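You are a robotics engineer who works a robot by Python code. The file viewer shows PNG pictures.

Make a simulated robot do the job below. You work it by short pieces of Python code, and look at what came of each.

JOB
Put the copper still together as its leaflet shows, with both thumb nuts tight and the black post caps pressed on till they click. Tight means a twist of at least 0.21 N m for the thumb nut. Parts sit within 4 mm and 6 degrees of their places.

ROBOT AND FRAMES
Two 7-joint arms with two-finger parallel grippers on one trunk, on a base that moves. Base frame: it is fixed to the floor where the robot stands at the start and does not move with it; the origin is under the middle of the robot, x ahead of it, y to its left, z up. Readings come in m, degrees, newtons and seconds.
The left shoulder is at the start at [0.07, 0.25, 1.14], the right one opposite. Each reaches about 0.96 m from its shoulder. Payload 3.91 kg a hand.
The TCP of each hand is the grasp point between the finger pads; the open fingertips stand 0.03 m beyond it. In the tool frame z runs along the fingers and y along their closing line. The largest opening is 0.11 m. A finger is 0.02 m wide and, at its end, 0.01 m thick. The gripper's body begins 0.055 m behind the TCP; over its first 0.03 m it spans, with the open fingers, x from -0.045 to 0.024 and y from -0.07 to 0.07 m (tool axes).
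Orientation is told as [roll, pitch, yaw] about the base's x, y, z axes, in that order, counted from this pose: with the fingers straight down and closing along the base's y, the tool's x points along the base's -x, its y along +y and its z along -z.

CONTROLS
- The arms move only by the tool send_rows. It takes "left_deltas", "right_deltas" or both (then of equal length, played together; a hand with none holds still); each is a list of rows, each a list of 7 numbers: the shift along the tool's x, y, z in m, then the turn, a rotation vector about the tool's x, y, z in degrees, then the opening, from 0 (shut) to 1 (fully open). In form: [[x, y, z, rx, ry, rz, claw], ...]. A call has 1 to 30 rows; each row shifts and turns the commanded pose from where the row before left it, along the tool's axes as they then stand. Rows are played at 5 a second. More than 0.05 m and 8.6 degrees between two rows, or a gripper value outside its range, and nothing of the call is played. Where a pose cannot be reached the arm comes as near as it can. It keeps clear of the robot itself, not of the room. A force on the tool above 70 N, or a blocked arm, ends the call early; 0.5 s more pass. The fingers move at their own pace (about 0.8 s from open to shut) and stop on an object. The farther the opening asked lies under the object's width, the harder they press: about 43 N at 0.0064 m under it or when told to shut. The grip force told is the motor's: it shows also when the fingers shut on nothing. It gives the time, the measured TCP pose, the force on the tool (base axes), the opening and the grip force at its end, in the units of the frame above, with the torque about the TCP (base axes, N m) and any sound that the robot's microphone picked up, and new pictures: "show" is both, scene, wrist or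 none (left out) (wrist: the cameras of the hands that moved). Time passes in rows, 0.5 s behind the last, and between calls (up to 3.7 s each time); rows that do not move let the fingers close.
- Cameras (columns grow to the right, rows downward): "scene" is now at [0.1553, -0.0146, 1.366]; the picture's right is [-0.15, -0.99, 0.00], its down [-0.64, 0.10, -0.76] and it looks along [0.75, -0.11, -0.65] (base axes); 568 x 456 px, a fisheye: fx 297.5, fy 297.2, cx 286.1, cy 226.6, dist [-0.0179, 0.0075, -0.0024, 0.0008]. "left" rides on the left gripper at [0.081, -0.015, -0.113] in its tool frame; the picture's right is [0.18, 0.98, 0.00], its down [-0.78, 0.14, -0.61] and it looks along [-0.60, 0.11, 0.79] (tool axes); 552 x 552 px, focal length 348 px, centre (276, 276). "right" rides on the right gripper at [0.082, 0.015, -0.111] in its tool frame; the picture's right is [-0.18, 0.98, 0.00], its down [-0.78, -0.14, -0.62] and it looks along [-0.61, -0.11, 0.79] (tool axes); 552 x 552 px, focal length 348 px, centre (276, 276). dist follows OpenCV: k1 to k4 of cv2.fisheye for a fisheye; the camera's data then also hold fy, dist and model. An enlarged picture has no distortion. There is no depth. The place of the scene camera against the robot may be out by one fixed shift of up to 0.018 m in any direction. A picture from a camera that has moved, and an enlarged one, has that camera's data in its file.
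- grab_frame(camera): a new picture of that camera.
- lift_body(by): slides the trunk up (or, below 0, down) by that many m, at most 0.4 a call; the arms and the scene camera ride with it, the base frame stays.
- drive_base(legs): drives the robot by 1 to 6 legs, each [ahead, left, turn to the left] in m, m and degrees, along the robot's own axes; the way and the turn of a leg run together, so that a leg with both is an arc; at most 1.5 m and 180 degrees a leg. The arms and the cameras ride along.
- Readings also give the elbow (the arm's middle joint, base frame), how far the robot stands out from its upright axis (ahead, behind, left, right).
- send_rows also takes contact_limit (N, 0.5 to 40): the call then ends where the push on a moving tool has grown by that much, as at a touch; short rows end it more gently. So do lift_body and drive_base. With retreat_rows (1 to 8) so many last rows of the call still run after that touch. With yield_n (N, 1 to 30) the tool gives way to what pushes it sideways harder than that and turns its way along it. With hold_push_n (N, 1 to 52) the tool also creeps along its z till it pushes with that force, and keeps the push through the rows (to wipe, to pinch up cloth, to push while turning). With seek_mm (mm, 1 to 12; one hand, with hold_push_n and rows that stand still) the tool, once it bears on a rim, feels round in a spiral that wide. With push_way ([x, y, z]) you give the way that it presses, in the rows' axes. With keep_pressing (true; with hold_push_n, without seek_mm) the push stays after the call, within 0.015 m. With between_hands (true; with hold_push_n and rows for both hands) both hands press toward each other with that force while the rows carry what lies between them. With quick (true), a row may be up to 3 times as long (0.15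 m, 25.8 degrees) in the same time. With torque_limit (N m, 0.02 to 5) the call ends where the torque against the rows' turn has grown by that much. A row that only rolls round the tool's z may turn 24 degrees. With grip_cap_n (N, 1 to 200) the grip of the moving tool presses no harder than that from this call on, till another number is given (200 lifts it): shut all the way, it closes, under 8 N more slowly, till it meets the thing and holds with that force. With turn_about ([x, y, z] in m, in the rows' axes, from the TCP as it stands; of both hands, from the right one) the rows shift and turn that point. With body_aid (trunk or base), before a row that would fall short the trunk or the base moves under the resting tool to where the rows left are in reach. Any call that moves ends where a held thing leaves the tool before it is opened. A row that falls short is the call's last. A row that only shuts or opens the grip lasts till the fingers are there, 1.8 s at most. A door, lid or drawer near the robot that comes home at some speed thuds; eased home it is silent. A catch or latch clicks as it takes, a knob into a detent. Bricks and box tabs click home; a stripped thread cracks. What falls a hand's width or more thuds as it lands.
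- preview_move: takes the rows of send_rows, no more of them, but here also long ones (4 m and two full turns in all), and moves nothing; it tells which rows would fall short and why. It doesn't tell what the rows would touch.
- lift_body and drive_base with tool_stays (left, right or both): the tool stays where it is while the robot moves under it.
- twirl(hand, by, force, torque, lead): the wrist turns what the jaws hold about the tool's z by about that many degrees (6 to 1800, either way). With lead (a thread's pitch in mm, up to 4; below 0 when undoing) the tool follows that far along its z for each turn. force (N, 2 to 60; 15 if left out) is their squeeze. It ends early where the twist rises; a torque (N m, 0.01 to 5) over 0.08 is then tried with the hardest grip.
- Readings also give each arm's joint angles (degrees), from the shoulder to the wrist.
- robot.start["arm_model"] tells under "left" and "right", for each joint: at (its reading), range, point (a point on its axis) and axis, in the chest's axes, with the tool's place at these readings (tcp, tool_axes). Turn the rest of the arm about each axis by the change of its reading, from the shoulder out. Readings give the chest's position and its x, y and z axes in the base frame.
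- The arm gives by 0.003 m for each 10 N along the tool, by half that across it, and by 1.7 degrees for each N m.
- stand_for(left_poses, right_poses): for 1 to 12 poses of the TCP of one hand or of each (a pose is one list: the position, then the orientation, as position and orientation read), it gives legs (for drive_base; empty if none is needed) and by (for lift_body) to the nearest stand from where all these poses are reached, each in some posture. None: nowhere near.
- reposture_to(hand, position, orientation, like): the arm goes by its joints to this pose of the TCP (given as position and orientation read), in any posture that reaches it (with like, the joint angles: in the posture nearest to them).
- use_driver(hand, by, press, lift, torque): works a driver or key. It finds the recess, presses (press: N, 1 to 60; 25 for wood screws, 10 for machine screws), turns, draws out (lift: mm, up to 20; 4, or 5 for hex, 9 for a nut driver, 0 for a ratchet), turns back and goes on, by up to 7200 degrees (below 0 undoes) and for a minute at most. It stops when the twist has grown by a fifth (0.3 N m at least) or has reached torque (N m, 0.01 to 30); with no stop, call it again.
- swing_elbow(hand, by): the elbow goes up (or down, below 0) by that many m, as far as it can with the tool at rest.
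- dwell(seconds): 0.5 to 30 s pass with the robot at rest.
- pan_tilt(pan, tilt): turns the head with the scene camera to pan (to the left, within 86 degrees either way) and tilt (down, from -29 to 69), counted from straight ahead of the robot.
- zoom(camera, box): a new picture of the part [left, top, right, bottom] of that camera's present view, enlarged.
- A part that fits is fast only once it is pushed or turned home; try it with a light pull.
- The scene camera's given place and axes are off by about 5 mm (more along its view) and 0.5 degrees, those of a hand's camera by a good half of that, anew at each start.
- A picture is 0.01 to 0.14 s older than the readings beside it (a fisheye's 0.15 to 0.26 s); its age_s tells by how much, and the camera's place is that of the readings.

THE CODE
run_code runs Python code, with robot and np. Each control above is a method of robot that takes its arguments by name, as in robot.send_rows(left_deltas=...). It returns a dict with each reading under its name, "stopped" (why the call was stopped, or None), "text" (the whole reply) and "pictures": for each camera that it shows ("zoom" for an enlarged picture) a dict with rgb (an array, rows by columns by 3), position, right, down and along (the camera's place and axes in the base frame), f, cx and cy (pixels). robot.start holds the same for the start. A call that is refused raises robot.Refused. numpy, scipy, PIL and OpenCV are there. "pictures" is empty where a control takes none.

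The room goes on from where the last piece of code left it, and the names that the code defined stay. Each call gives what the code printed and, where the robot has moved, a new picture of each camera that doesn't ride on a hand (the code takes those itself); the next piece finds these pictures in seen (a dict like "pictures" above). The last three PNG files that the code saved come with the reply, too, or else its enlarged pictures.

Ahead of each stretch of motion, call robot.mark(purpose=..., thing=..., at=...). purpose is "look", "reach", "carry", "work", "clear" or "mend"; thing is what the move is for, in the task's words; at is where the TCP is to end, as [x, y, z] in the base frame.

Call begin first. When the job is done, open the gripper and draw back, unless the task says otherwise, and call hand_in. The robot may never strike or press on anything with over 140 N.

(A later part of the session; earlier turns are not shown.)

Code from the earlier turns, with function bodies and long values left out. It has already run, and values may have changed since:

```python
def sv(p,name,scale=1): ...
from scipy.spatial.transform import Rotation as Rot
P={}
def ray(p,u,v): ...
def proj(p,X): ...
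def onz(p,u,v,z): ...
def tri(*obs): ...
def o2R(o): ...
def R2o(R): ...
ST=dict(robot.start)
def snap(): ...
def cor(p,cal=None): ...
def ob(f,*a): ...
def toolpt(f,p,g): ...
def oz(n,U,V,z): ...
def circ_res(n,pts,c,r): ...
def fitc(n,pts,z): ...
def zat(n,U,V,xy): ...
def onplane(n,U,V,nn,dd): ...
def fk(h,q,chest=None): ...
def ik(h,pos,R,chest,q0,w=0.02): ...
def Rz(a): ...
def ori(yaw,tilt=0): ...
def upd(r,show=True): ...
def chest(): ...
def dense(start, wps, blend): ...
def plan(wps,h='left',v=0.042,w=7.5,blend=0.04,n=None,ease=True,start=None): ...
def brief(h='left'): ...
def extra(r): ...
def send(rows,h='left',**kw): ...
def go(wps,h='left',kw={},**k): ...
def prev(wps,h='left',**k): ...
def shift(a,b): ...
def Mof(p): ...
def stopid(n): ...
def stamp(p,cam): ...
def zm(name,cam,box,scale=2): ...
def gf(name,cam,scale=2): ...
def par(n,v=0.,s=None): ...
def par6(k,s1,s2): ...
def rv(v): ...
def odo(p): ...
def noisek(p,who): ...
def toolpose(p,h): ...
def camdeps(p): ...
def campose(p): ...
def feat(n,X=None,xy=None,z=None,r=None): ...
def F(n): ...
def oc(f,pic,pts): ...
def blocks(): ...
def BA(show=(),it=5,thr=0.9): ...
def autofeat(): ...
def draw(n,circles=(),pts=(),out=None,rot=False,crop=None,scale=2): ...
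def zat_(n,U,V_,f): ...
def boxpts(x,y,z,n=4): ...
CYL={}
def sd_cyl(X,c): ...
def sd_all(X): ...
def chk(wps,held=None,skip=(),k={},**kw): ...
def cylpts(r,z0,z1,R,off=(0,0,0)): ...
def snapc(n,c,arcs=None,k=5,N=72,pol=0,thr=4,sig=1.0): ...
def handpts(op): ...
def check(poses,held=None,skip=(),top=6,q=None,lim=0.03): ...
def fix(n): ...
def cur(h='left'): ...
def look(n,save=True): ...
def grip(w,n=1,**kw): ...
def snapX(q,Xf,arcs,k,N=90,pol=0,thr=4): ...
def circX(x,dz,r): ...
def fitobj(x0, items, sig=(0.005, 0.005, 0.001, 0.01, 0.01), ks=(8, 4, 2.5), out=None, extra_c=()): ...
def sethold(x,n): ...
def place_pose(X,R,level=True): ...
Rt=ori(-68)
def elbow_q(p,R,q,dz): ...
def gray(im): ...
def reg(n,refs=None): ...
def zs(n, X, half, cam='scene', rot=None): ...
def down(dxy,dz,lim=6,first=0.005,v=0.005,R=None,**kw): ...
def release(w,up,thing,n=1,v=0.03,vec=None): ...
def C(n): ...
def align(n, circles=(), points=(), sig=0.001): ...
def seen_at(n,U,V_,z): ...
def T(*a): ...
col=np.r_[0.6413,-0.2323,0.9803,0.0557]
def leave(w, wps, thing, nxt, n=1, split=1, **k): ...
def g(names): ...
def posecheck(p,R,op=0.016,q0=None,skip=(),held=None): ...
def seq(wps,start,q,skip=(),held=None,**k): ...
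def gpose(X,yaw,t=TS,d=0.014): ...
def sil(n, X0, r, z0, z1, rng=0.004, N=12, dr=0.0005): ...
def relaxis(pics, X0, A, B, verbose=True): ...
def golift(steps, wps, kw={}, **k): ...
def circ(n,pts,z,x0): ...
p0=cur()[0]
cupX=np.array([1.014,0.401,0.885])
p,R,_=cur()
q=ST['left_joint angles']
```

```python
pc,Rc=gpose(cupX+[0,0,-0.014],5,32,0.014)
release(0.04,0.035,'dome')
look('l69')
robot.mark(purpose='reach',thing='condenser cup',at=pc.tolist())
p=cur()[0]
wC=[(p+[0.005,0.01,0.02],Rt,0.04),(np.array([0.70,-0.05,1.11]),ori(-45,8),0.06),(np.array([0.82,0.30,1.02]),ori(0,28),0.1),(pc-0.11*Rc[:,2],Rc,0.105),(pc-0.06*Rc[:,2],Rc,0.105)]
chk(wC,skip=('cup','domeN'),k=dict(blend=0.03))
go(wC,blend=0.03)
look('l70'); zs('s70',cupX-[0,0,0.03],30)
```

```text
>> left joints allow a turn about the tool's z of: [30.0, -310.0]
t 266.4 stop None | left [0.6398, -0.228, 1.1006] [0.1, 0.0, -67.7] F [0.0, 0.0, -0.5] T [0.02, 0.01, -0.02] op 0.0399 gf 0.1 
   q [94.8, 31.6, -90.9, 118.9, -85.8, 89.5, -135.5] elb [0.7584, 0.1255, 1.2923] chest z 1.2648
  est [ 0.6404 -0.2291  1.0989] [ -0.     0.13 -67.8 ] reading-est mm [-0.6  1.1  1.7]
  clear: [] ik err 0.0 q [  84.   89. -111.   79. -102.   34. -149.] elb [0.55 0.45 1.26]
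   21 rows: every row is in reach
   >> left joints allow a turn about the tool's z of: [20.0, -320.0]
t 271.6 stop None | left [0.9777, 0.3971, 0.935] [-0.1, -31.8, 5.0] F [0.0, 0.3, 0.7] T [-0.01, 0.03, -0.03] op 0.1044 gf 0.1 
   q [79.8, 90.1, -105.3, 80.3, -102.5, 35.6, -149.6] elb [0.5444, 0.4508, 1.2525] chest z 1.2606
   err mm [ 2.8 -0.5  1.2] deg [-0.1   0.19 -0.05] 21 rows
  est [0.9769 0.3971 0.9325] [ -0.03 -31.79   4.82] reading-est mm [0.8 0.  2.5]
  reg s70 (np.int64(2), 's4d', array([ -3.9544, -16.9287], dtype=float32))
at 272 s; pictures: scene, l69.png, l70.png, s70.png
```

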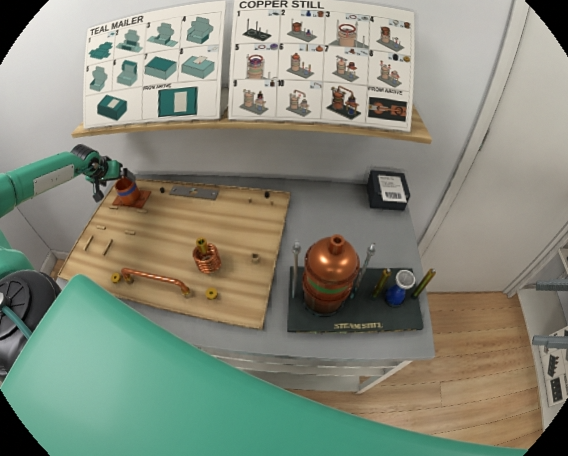

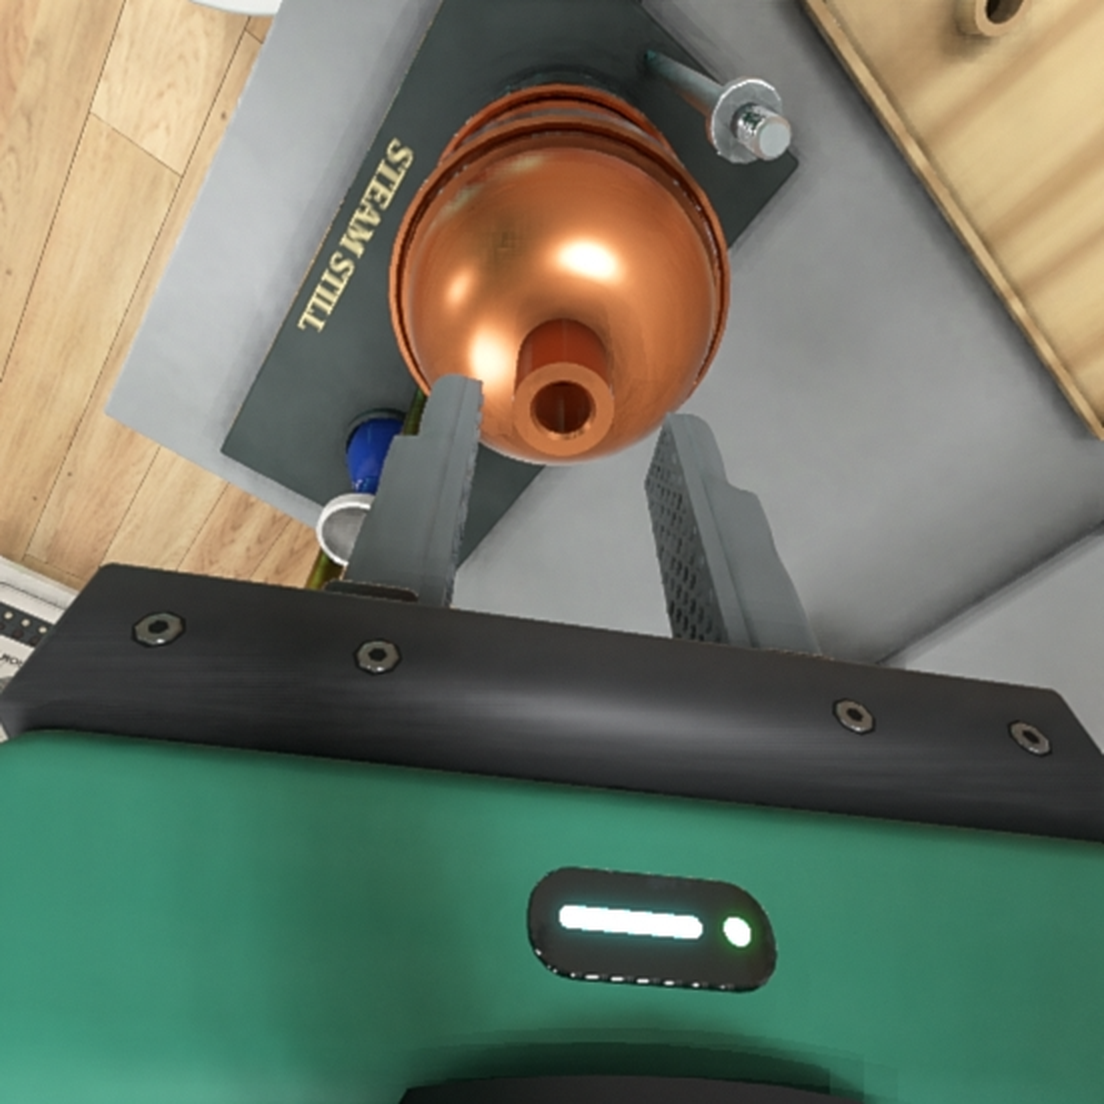

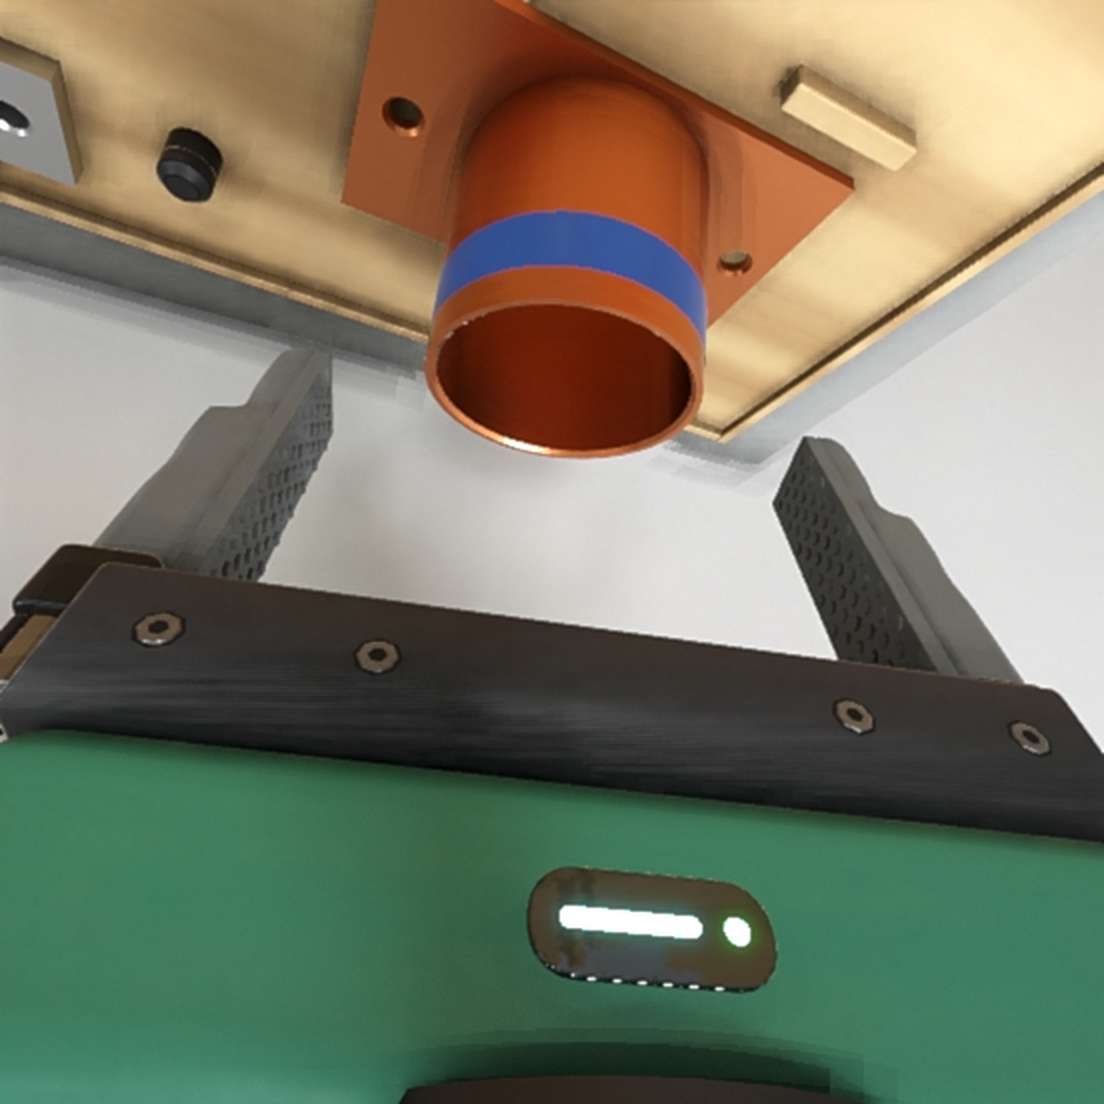

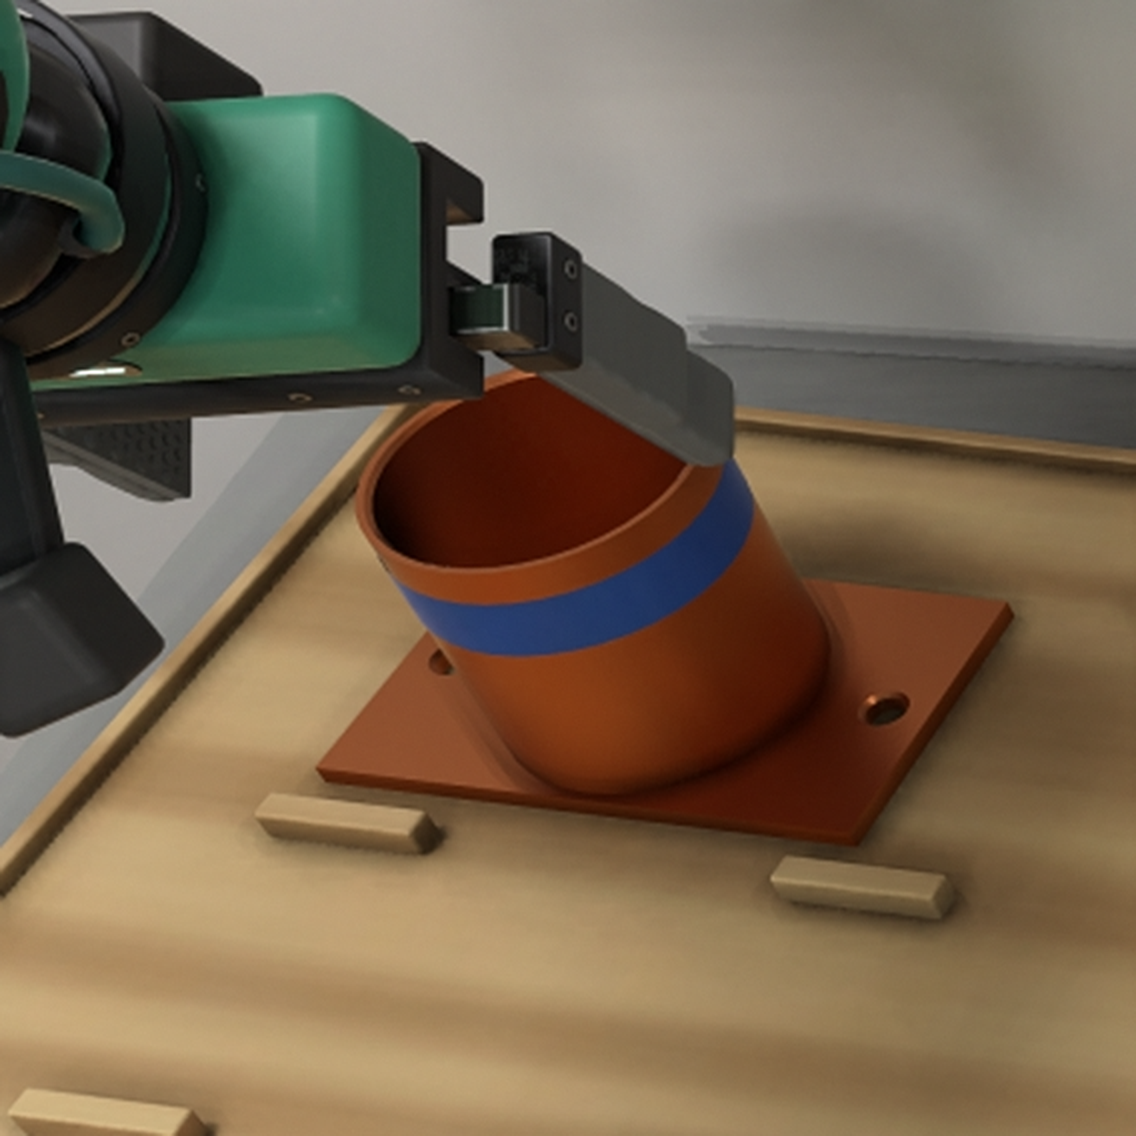

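```python
for z in(0.812,0.8125):
    H2=oz('l70',403,116,z); H1=oz('l70',736,263,z); print(H1,H2,np.linalg.norm(H1-H2),(H1+H2)/2,np.degrees(np.arctan2(*(H1-H2)[1::-1])))
for z in(0.878,0.88,0.882,0.884): circ('l70',[(425,365),(704,390),(570,301),(570,459),(470,316),(670,333),(470,427)],z,[1.01,0.4,0.04])
print(oz('l70',186,184,0.824),F('capL'), oz('l70',8,117,0.816),F('yokeL'))
print(np.linalg.norm((F('post1')-F('post2'))[:2]),np.degrees(np.arctan2(*(F('post1')-F('post2'))[1::-1])))
zm('lf1','scene',[320,50,412,125]); zm('lf2','scene',[228,50,320,125]); zm('lf3','scene',[362,85,412,125])
```

```text
[1.0236 0.4558 0.812 ] [1.0048 0.345  0.812 ] 0.11238152484111935 [1.0142 0.4004 0.812 ] 80.38290933354565
[1.0231 0.4556 0.8125] [1.0044 0.3451 0.8125] 0.11205921748136397 [1.0138 0.4003 0.8125] 80.38290933354571
  circ l70 0.878 [1.0204 0.4023 0.0387] [ 0.7 -0.4 -0.1  0.5 -0.3  0.4 -0.8]
  circ l70 0.88 [1.0174 0.4017 0.038 ] [ 0.6 -0.4 -0.1  0.5 -0.3  0.4 -0.8]
  circ l70 0.882 [1.0143 0.4011 0.0373] [ 0.6 -0.4 -0.1  0.5 -0.3  0.4 -0.7]
  circ l70 0.884 [1.0112 0.4005 0.0366] [ 0.6 -0.4 -0.1  0.5 -0.2  0.4 -0.7]
[1.0382 0.2839 0.824 ] [1.0434 0.281  0.8214] [1.0388 0.2332 0.816 ] [1.0386 0.2323 0.8167]
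0.11225790937929213 86.49105012575578
at 272 s; pictures: lf1.png, lf2.png, lf3.png
```

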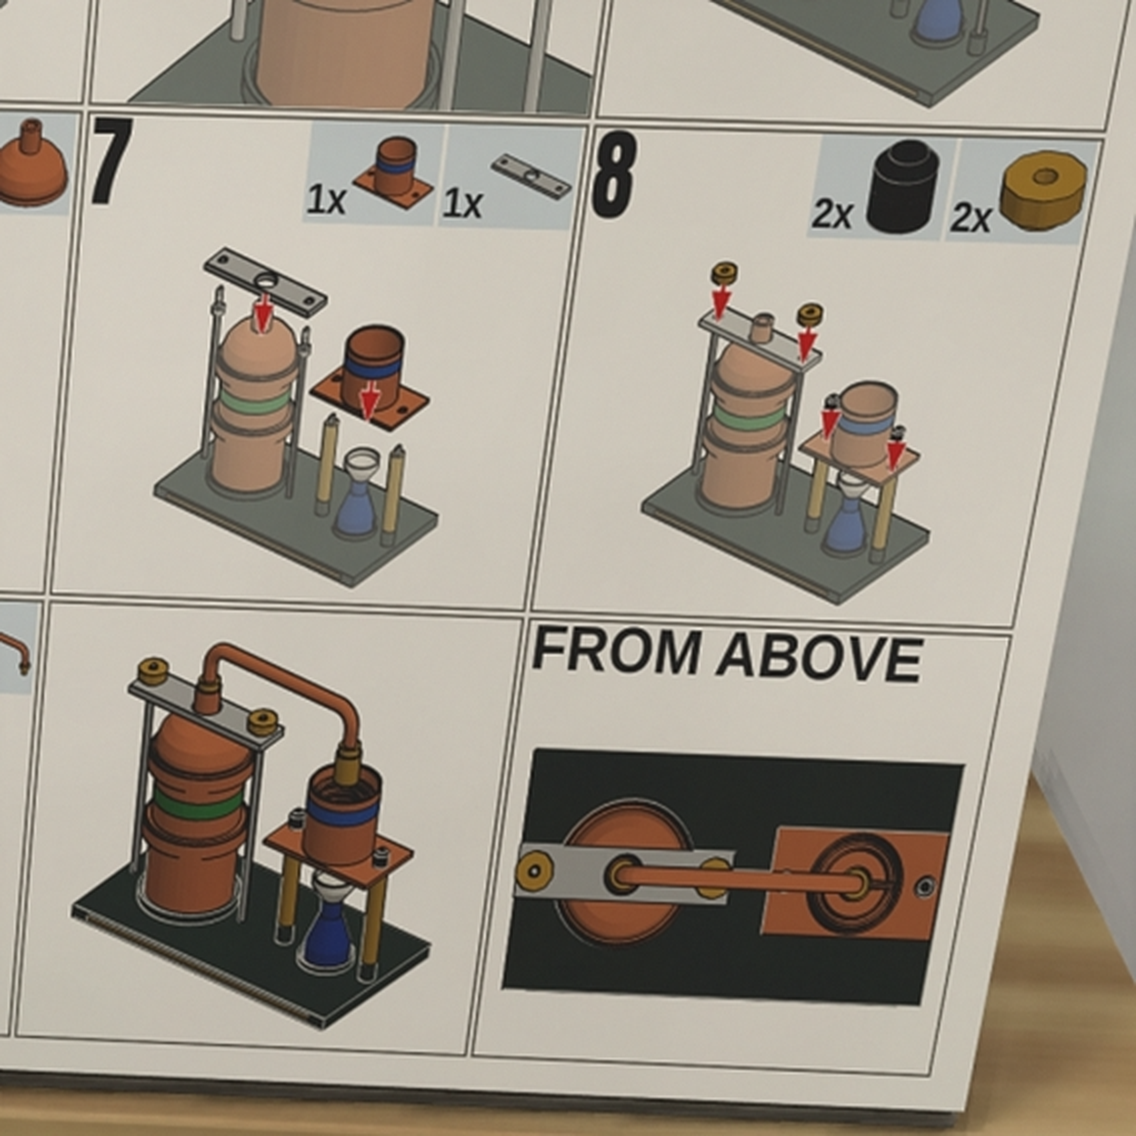

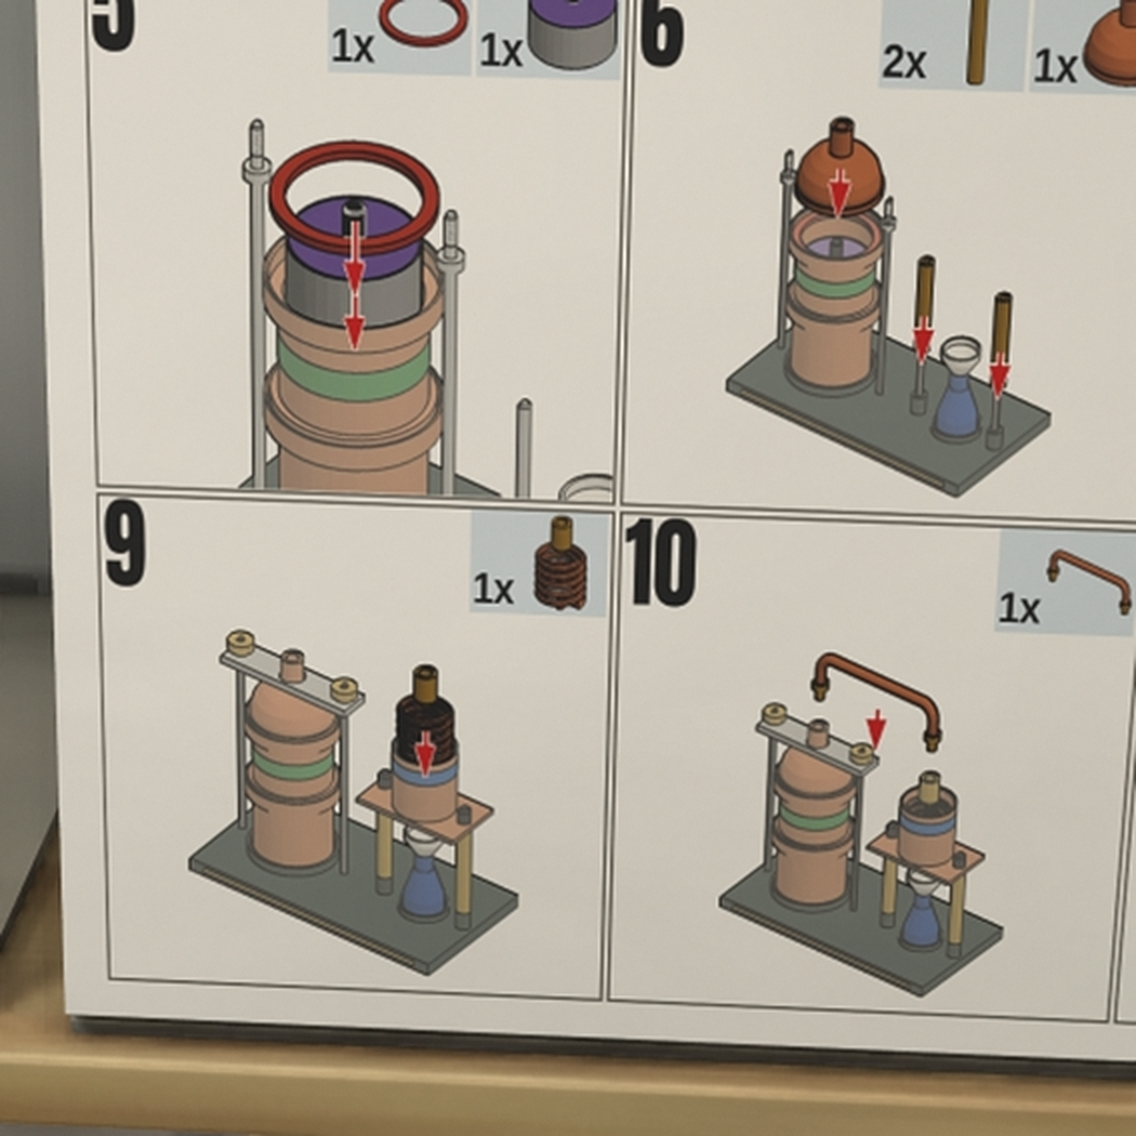

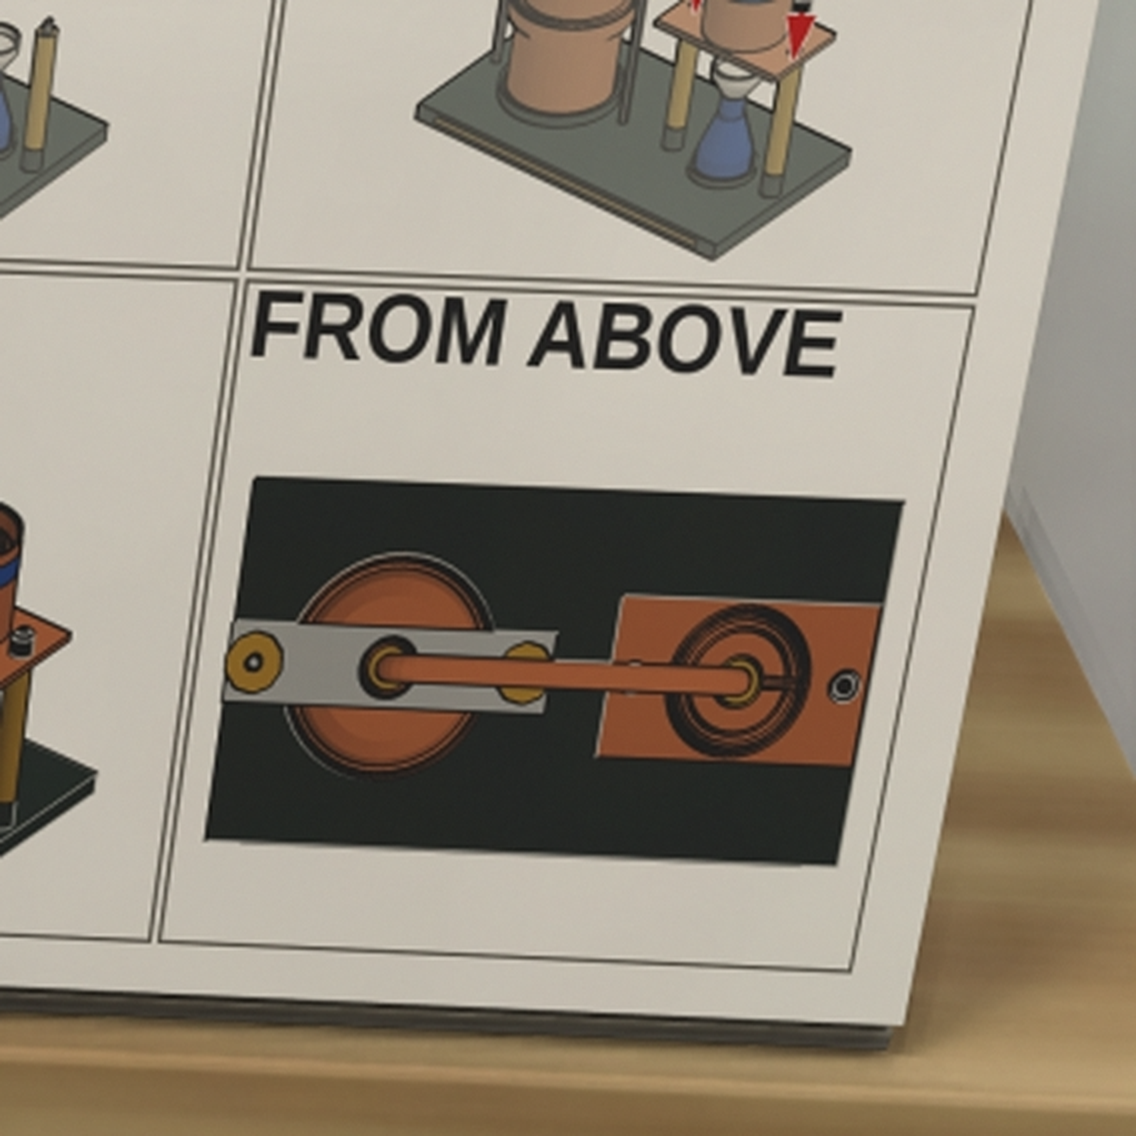

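```python
cupX=np.array([1.0142,0.4006,0.882])
p,R,_=cur(); pc=cupX+[0,0,-0.017]-0.012*R[:,2]
go([(pc-0.02*R[:,2],R,0.1),(pc,R,0.09)],v=0.016,blend=0.005,kw=dict(contact_limit=5))
look('l71')
X_=np.mean([oz('l71',*(2*proj(C('l71'),cupX)),0.882)],0)
draw('l71',circles=[np.r_[cupX,0.0373]],pts=[H1,H2])
```

```text
>> left joints allow a turn about the tool's z of: [20.0, -320.0]
t 274.9 stop None | left [1.0062, 0.4009, 0.8779] [0.1, -32.2, 4.8] F [0.2, -0.7, 0.0] T [-0.03, 0.03, -0.01] op 0.0904 gf 0.1 
   q [79.5, 81.2, -115.5, 68.7, -94.1, 25.7, -152.8] elb [0.5934, 0.4199, 1.2429] chest z 1.2643
   err mm [-1.7  0.8  2.7] deg [ 0.14 -0.4   0.05] 6 rows
  est [1.0068 0.4001 0.8761] [  0.09 -32.16   4.77] reading-est mm [-0.6  0.8  1.8]
at 275 s; pictures: scene, l71.png
```

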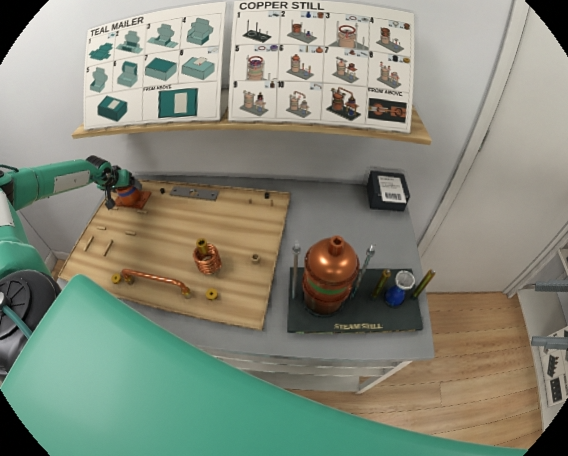

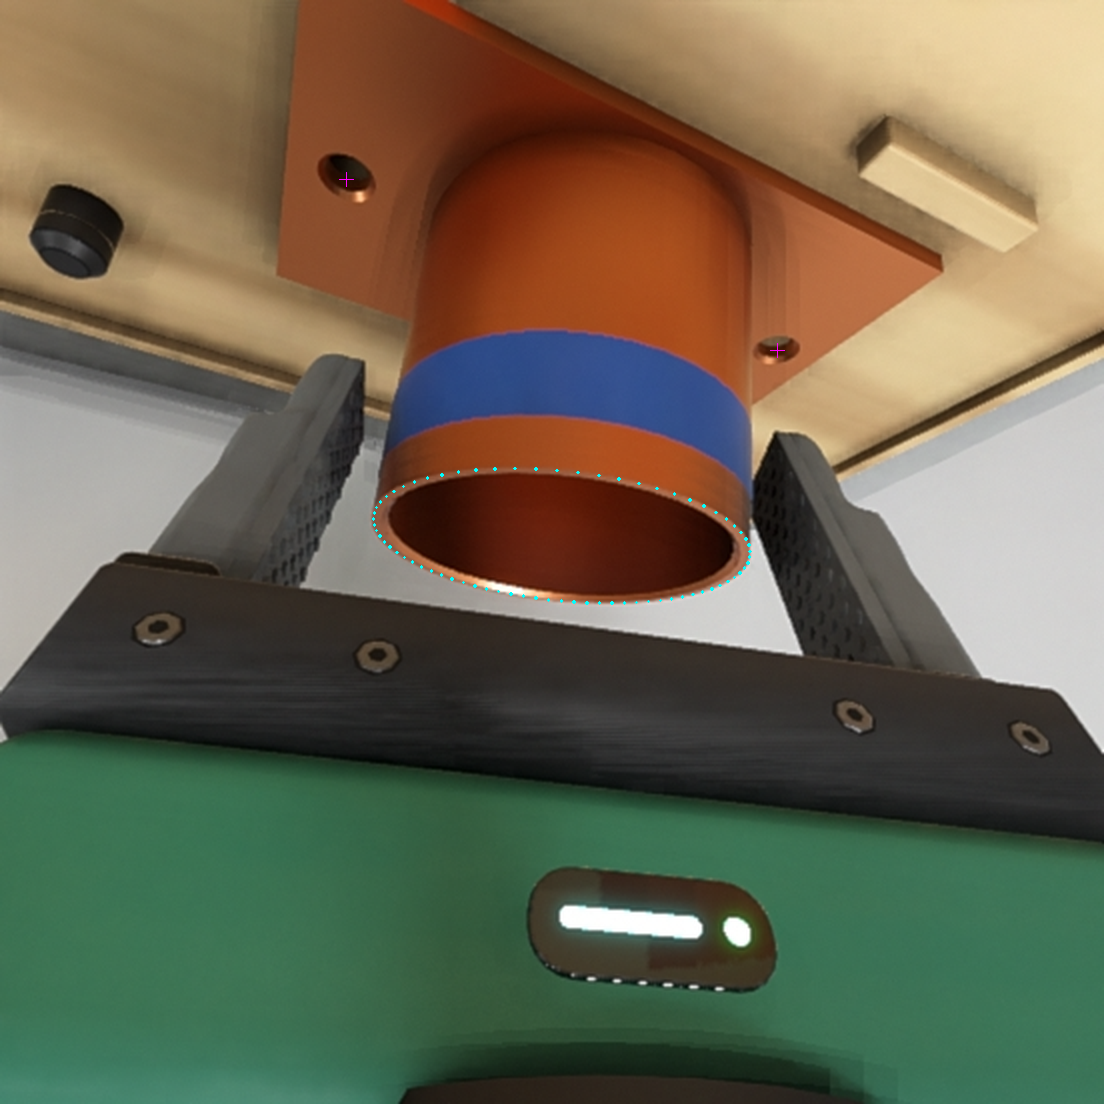

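```python
send([[0,0,0,0,0,0,0]],grip_cap_n=45)
look('l72')
t_,R_=toolpose(P['l72'],'left')
H2=oz('l72',347,178,0.812); H1=oz('l72',777,350,0.812); print(H1,H2)
draw('l72',pts=[H1,H2])
hH1=R_.T@(H1-t_); hH2=R_.T@(H2-t_); hC=(hH1+hH2)/2; hU=R_.T@np.array([0,0,1.])
CYL.pop('cup',None)
p,R,_=cur()
R3=Rot.from_euler('z',86.49-80.39,degrees=True).as_matrix()@R_
pm=(F('post1')+F('post2'))/2
hov=pm+[0,0,0.003+0.007]-R3@hC
u_=(hH1-hH2)/np.linalg.norm(hH1-hH2); v_=np.cross(hU,u_)
cup=np.vstack([hC+cylpts(0.0375,0,0.07,R_)]+[(hC+a_*u_+b_*v_-0.003*hU)[None] for a_ in np.linspace(-0.07,0.07,15) for b_ in np.linspace(-0.04,0.04,9)])
wD=[(p+[-0.10,-0.015,0.085],R),(np.array([0.76,0.05,1.11]),R),(np.array([0.69,-0.16,1.15]),R3),(np.array([0.655,-0.33,1.15]),R3),(hov+[0,0,0.09],R3),(hov,R3)]
rows,poses=plan(wD,start=(p+[-0.004,0,0.024],R,0.075),blend=0.03); check([(p,R,0.075)]+poses,held=cup,skip=(('held','board'),),lim=0.04); print(robot.preview_move(left_deltas=[[*map(float,R.T@[-0.004,0,0.024]),0,0,0,0]]+rows[:29])['text'],len(rows))
```

```text
>> left joints allow a turn about the tool's z of: [20.0, -320.0]
t 275.9 stop None | left [1.0062, 0.401, 0.8777] [0.2, -32.2, 4.8] F [0.5, -0.1, 0.4] T [0.12, -0.08, 0.0] op 0.0741 gf 42.6 
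   q [79.4, 81.1, -115.4, 68.6, -93.8, 25.7, -153.2] elb [0.5933, 0.4203, 1.2427] chest z 1.2643
  est [1.0068 0.4003 0.8759] [  0.07 -32.13   4.7 ] reading-est mm [-0.6  0.7  1.8]
[1.0235 0.4557 0.812 ] [1.0042 0.3453 0.812 ]
  clear: [(('held', 'post1'), 6, 28), (('held', 'post2'), 6, 28), (('held', 'rod2'), 15, 24), (('held', 'spA'), 16, 28), (('held', 'spB'), 16, 28), (('held', 'domeN'), 32, 18)] ik err 0.0 q [  88.   -4. -100.   92. -116.  102.  -48.] elb [ 0.7  -0.12  1.25]
every row is in reach 28
at 276 s; pictures: scene, l72.png
```

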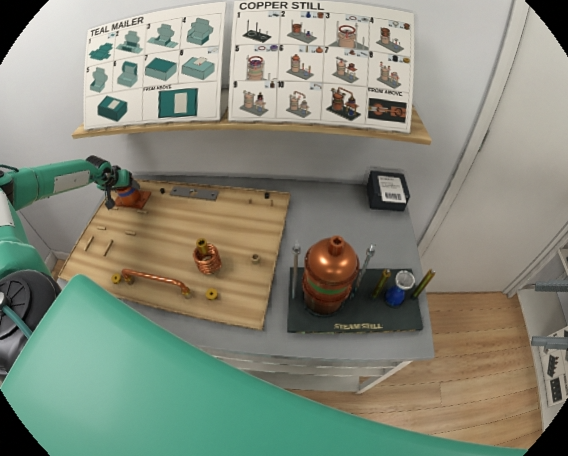

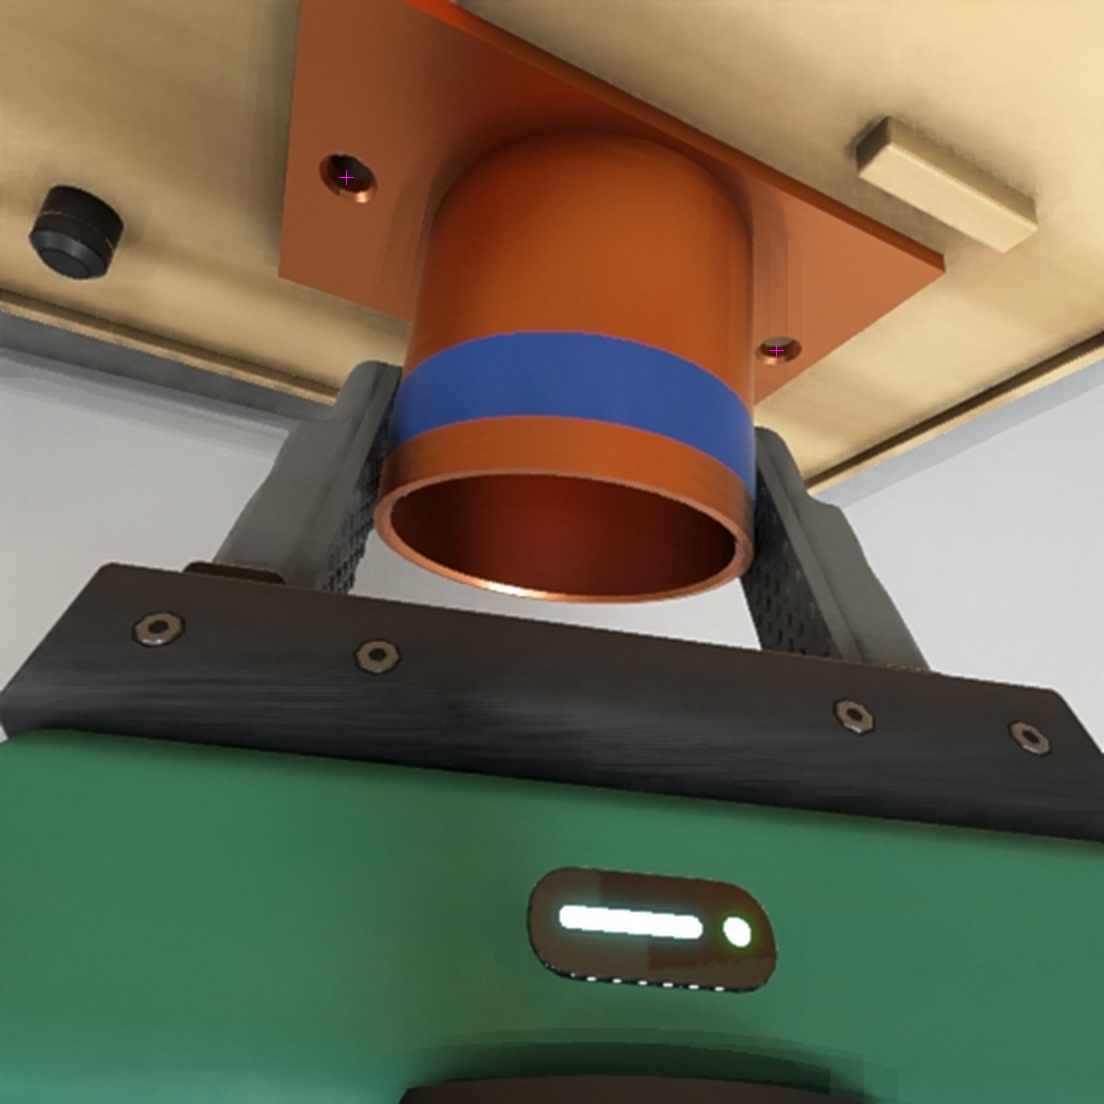

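```python
H2=oz('l72',348.5,178.5,0.812); H1=oz('l72',779,351,0.812); yawH=np.degrees(np.arctan2(*(H1-H2)[1::-1])); print(yawH)
hH1=R_.T@(H1-t_); hH2=R_.T@(H2-t_); hC=(hH1+hH2)/2
R3=Rot.from_euler('z',86.49-yawH,degrees=True).as_matrix()@R_
hov=pm+[0,0,0.003+0.008]-R3@hC
robot.mark(purpose='carry',thing='condenser cup',at=(hov-[0,0,0.018]).tolist())
wD=[(p+[-0.10,-0.015,0.085],R),(np.array([0.76,0.05,1.11]),R),(np.array([0.69,-0.16,1.15]),R3),(np.array([0.64,-0.40,1.15]),R3),(hov+[0,0,0.08],R3),(hov,R3)]
rows,poses=plan(wD,start=(p+[-0.004,0,0.024],R,0.075),blend=0.03); check([(p,R,0.075)]+poses,held=cup,skip=(('held','board'),),lim=0.04)
golift([[0,0,0.008],[-0.004,0,0.016]],wD,blend=0.03)
look('l73'); zs('s73',pm,42); zs('r73',pm,110,'right')
```

```text
80.049543102261
  clear: [(('held', 'post1'), 7, 28), (('held', 'post2'), 7, 28), (('held', 'spA'), 17, 28), (('held', 'spB'), 17, 28), (('held', 'domeN'), 32, 18), (('held', 'rod1'), 34, 17)] ik err 0.0 q [  88.   -5. -100.   92. -116.  102.  -48.] elb [ 0.7  -0.12  1.25]
   >> left joints allow a turn about the tool's z of: [130.0, -230.0]
t 282.9 stop None | left [0.6257, -0.4195, 1.0272] [0.2, -32.0, 11.2] F [-0.1, -1.5, -4.3] T [0.0, 0.0, 0.0] op 0.0741 gf 42.2 
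   q [98.2, -6.5, -108.9, 92.6, -105.4, 92.7, -43.8] elb [0.688, -0.1276, 1.3156] chest z 1.2648
   err mm [ 2.6 -1.4  3.1] 30 rows
  est [ 0.6259 -0.4194  1.0258] [  0.13 -32.16  11.09] reading-est mm [-0.2 -0.1  1.4]
  reg s73 (np.int64(4), 's9', array([ 1.3697, -7.3763], dtype=float32))
  reg r73 (np.int64(4), 'r9', array([ 0.2956, -0.1479], dtype=float32))
at 283 s; pictures: scene, l73.png, s73.png, r73.png
```

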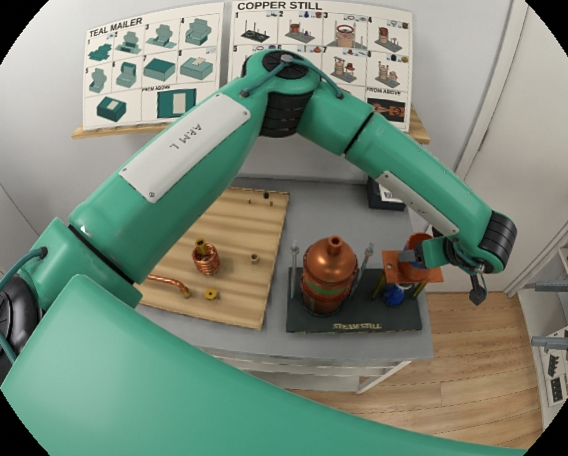

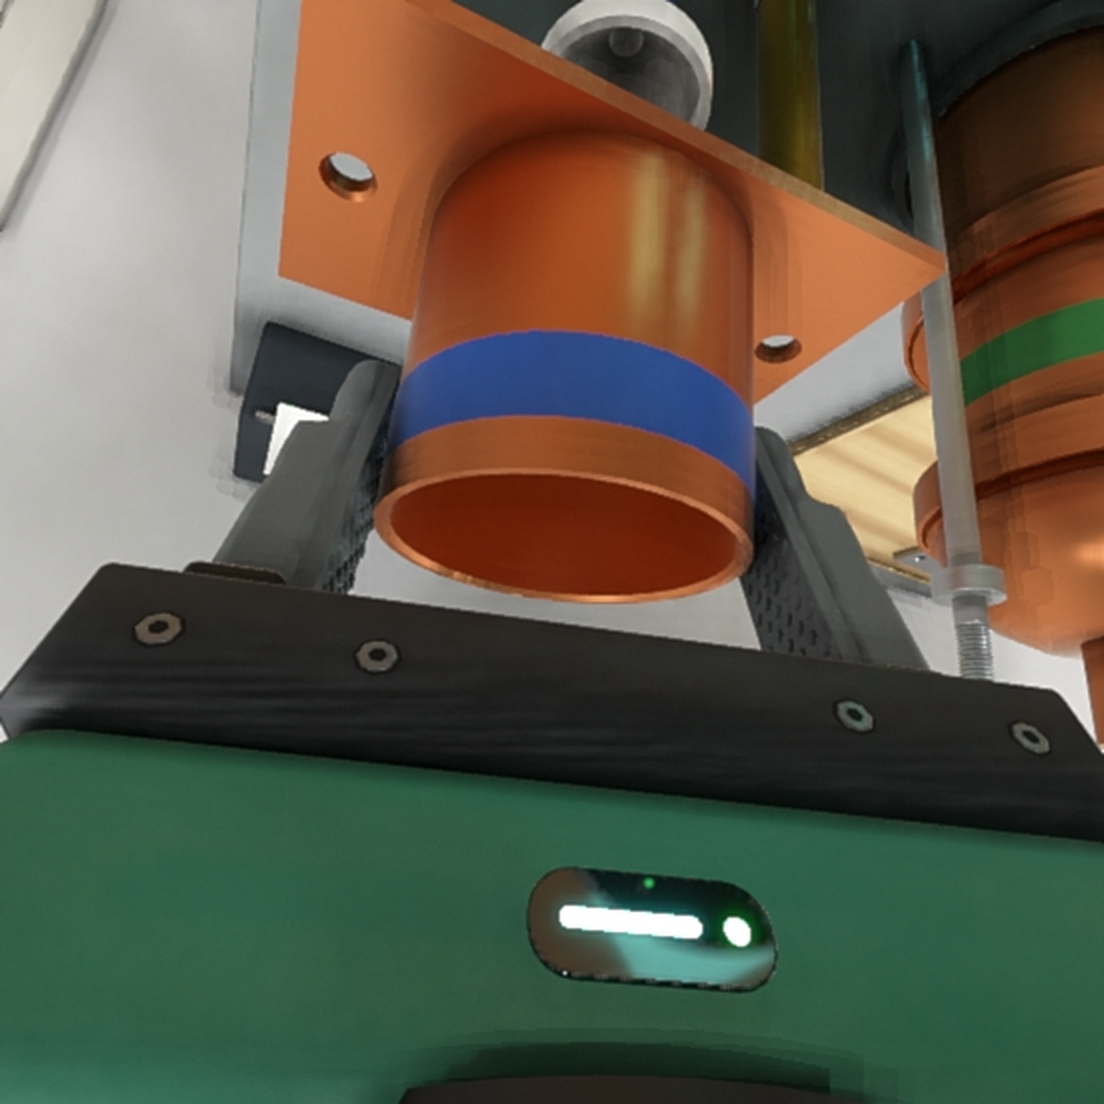

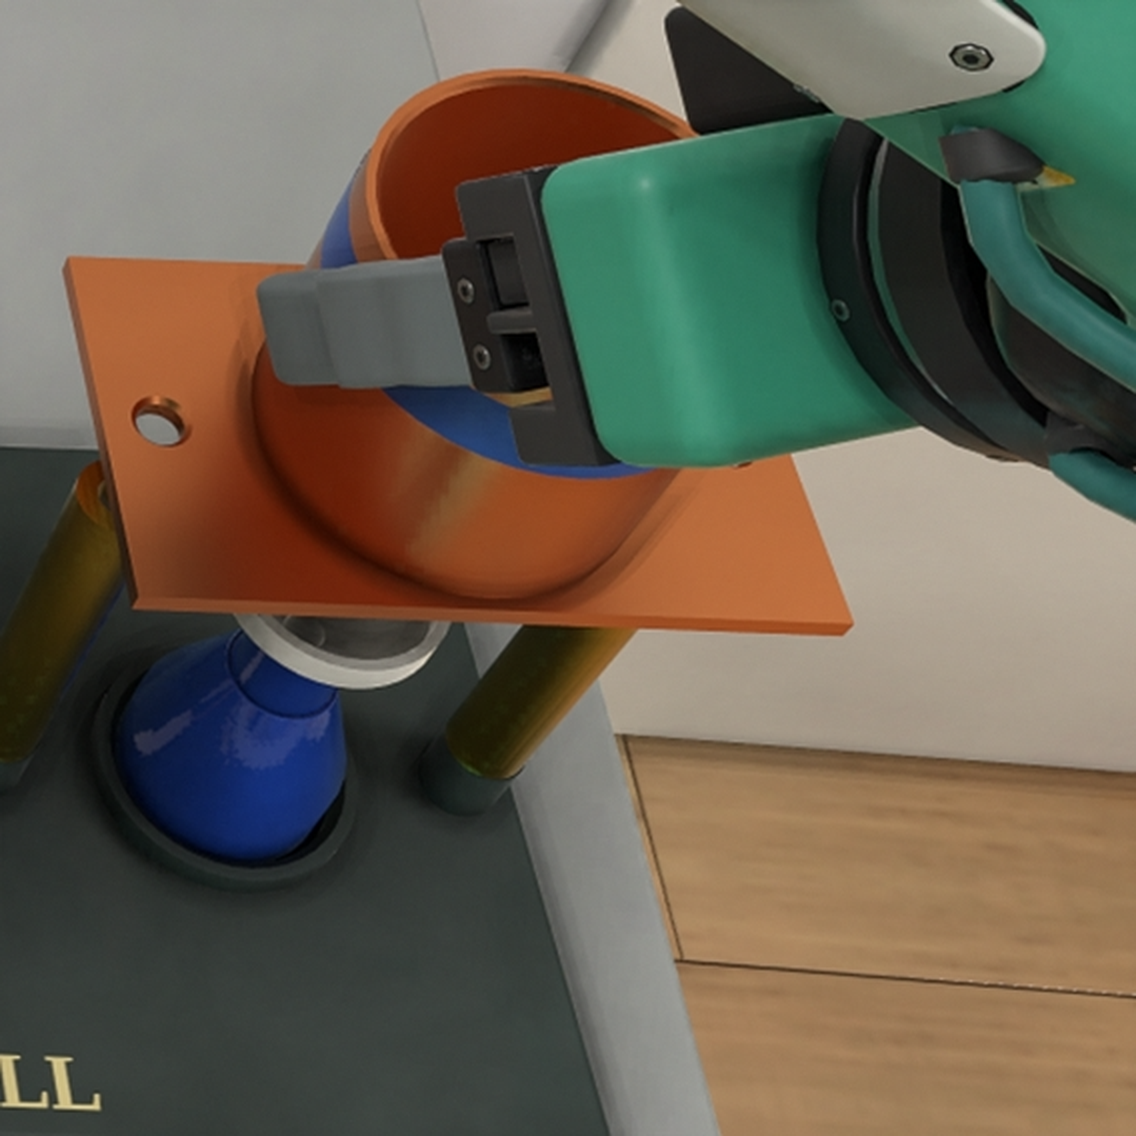

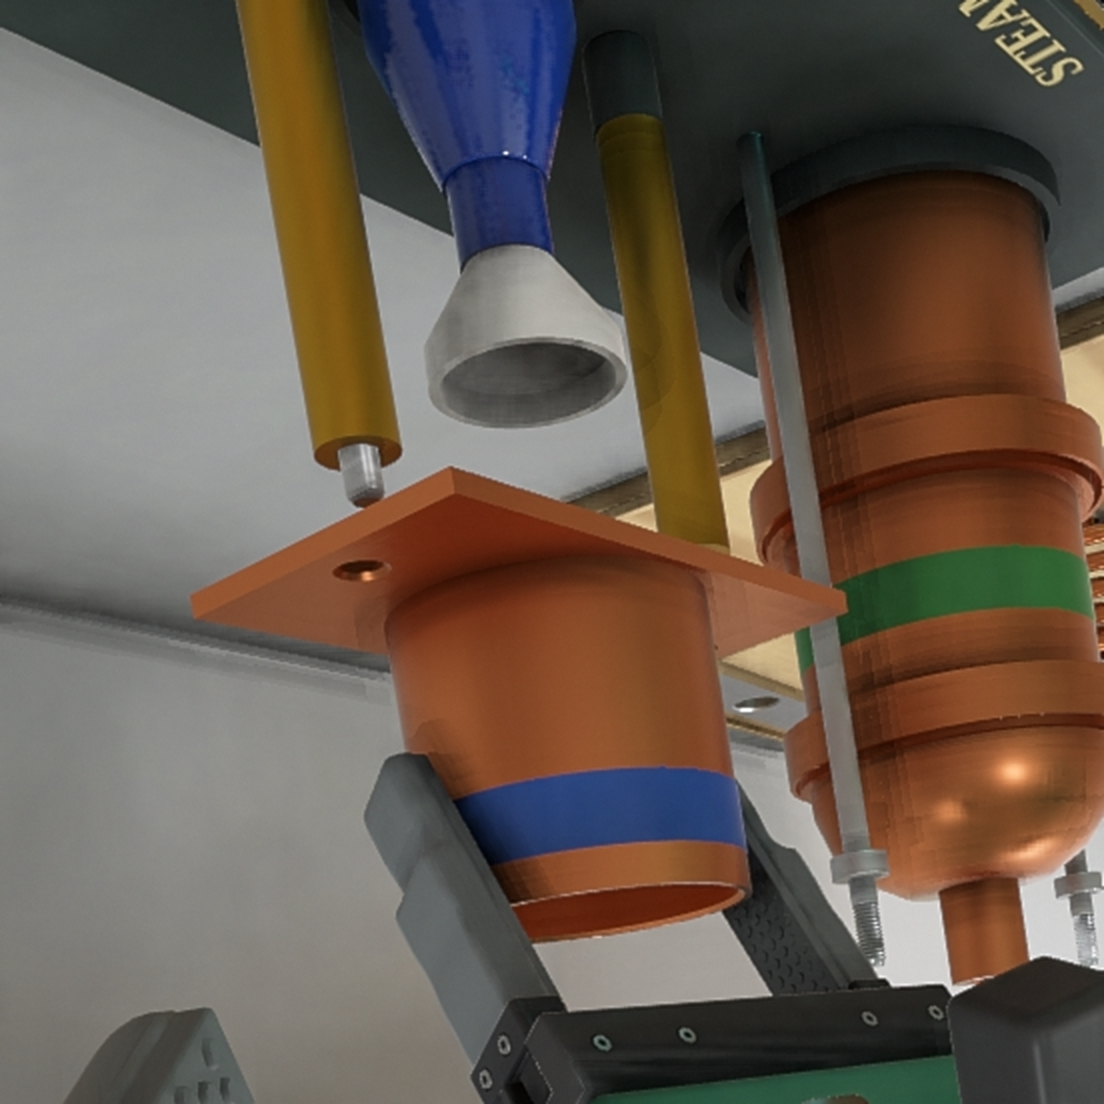

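```python
zm('s73b','scene',[358,225,448,315]); reg('s73b'); zs('r73b',F('post2')+[0,0.01,0.005],60,'right')
draw('s73b',pts=['rod2','post1','post2']); draw('r73b',pts=['post1','post2'])
```

```text
reg s73b (np.int64(8), 's4b', array([ 0.0224, -9.6   ], dtype=float32))
  reg r73b (np.int64(1), 'r5a', array([ 7.4253, -3.1229], dtype=float32))
at 283 s; pictures: s73b.png, r73b.png
```

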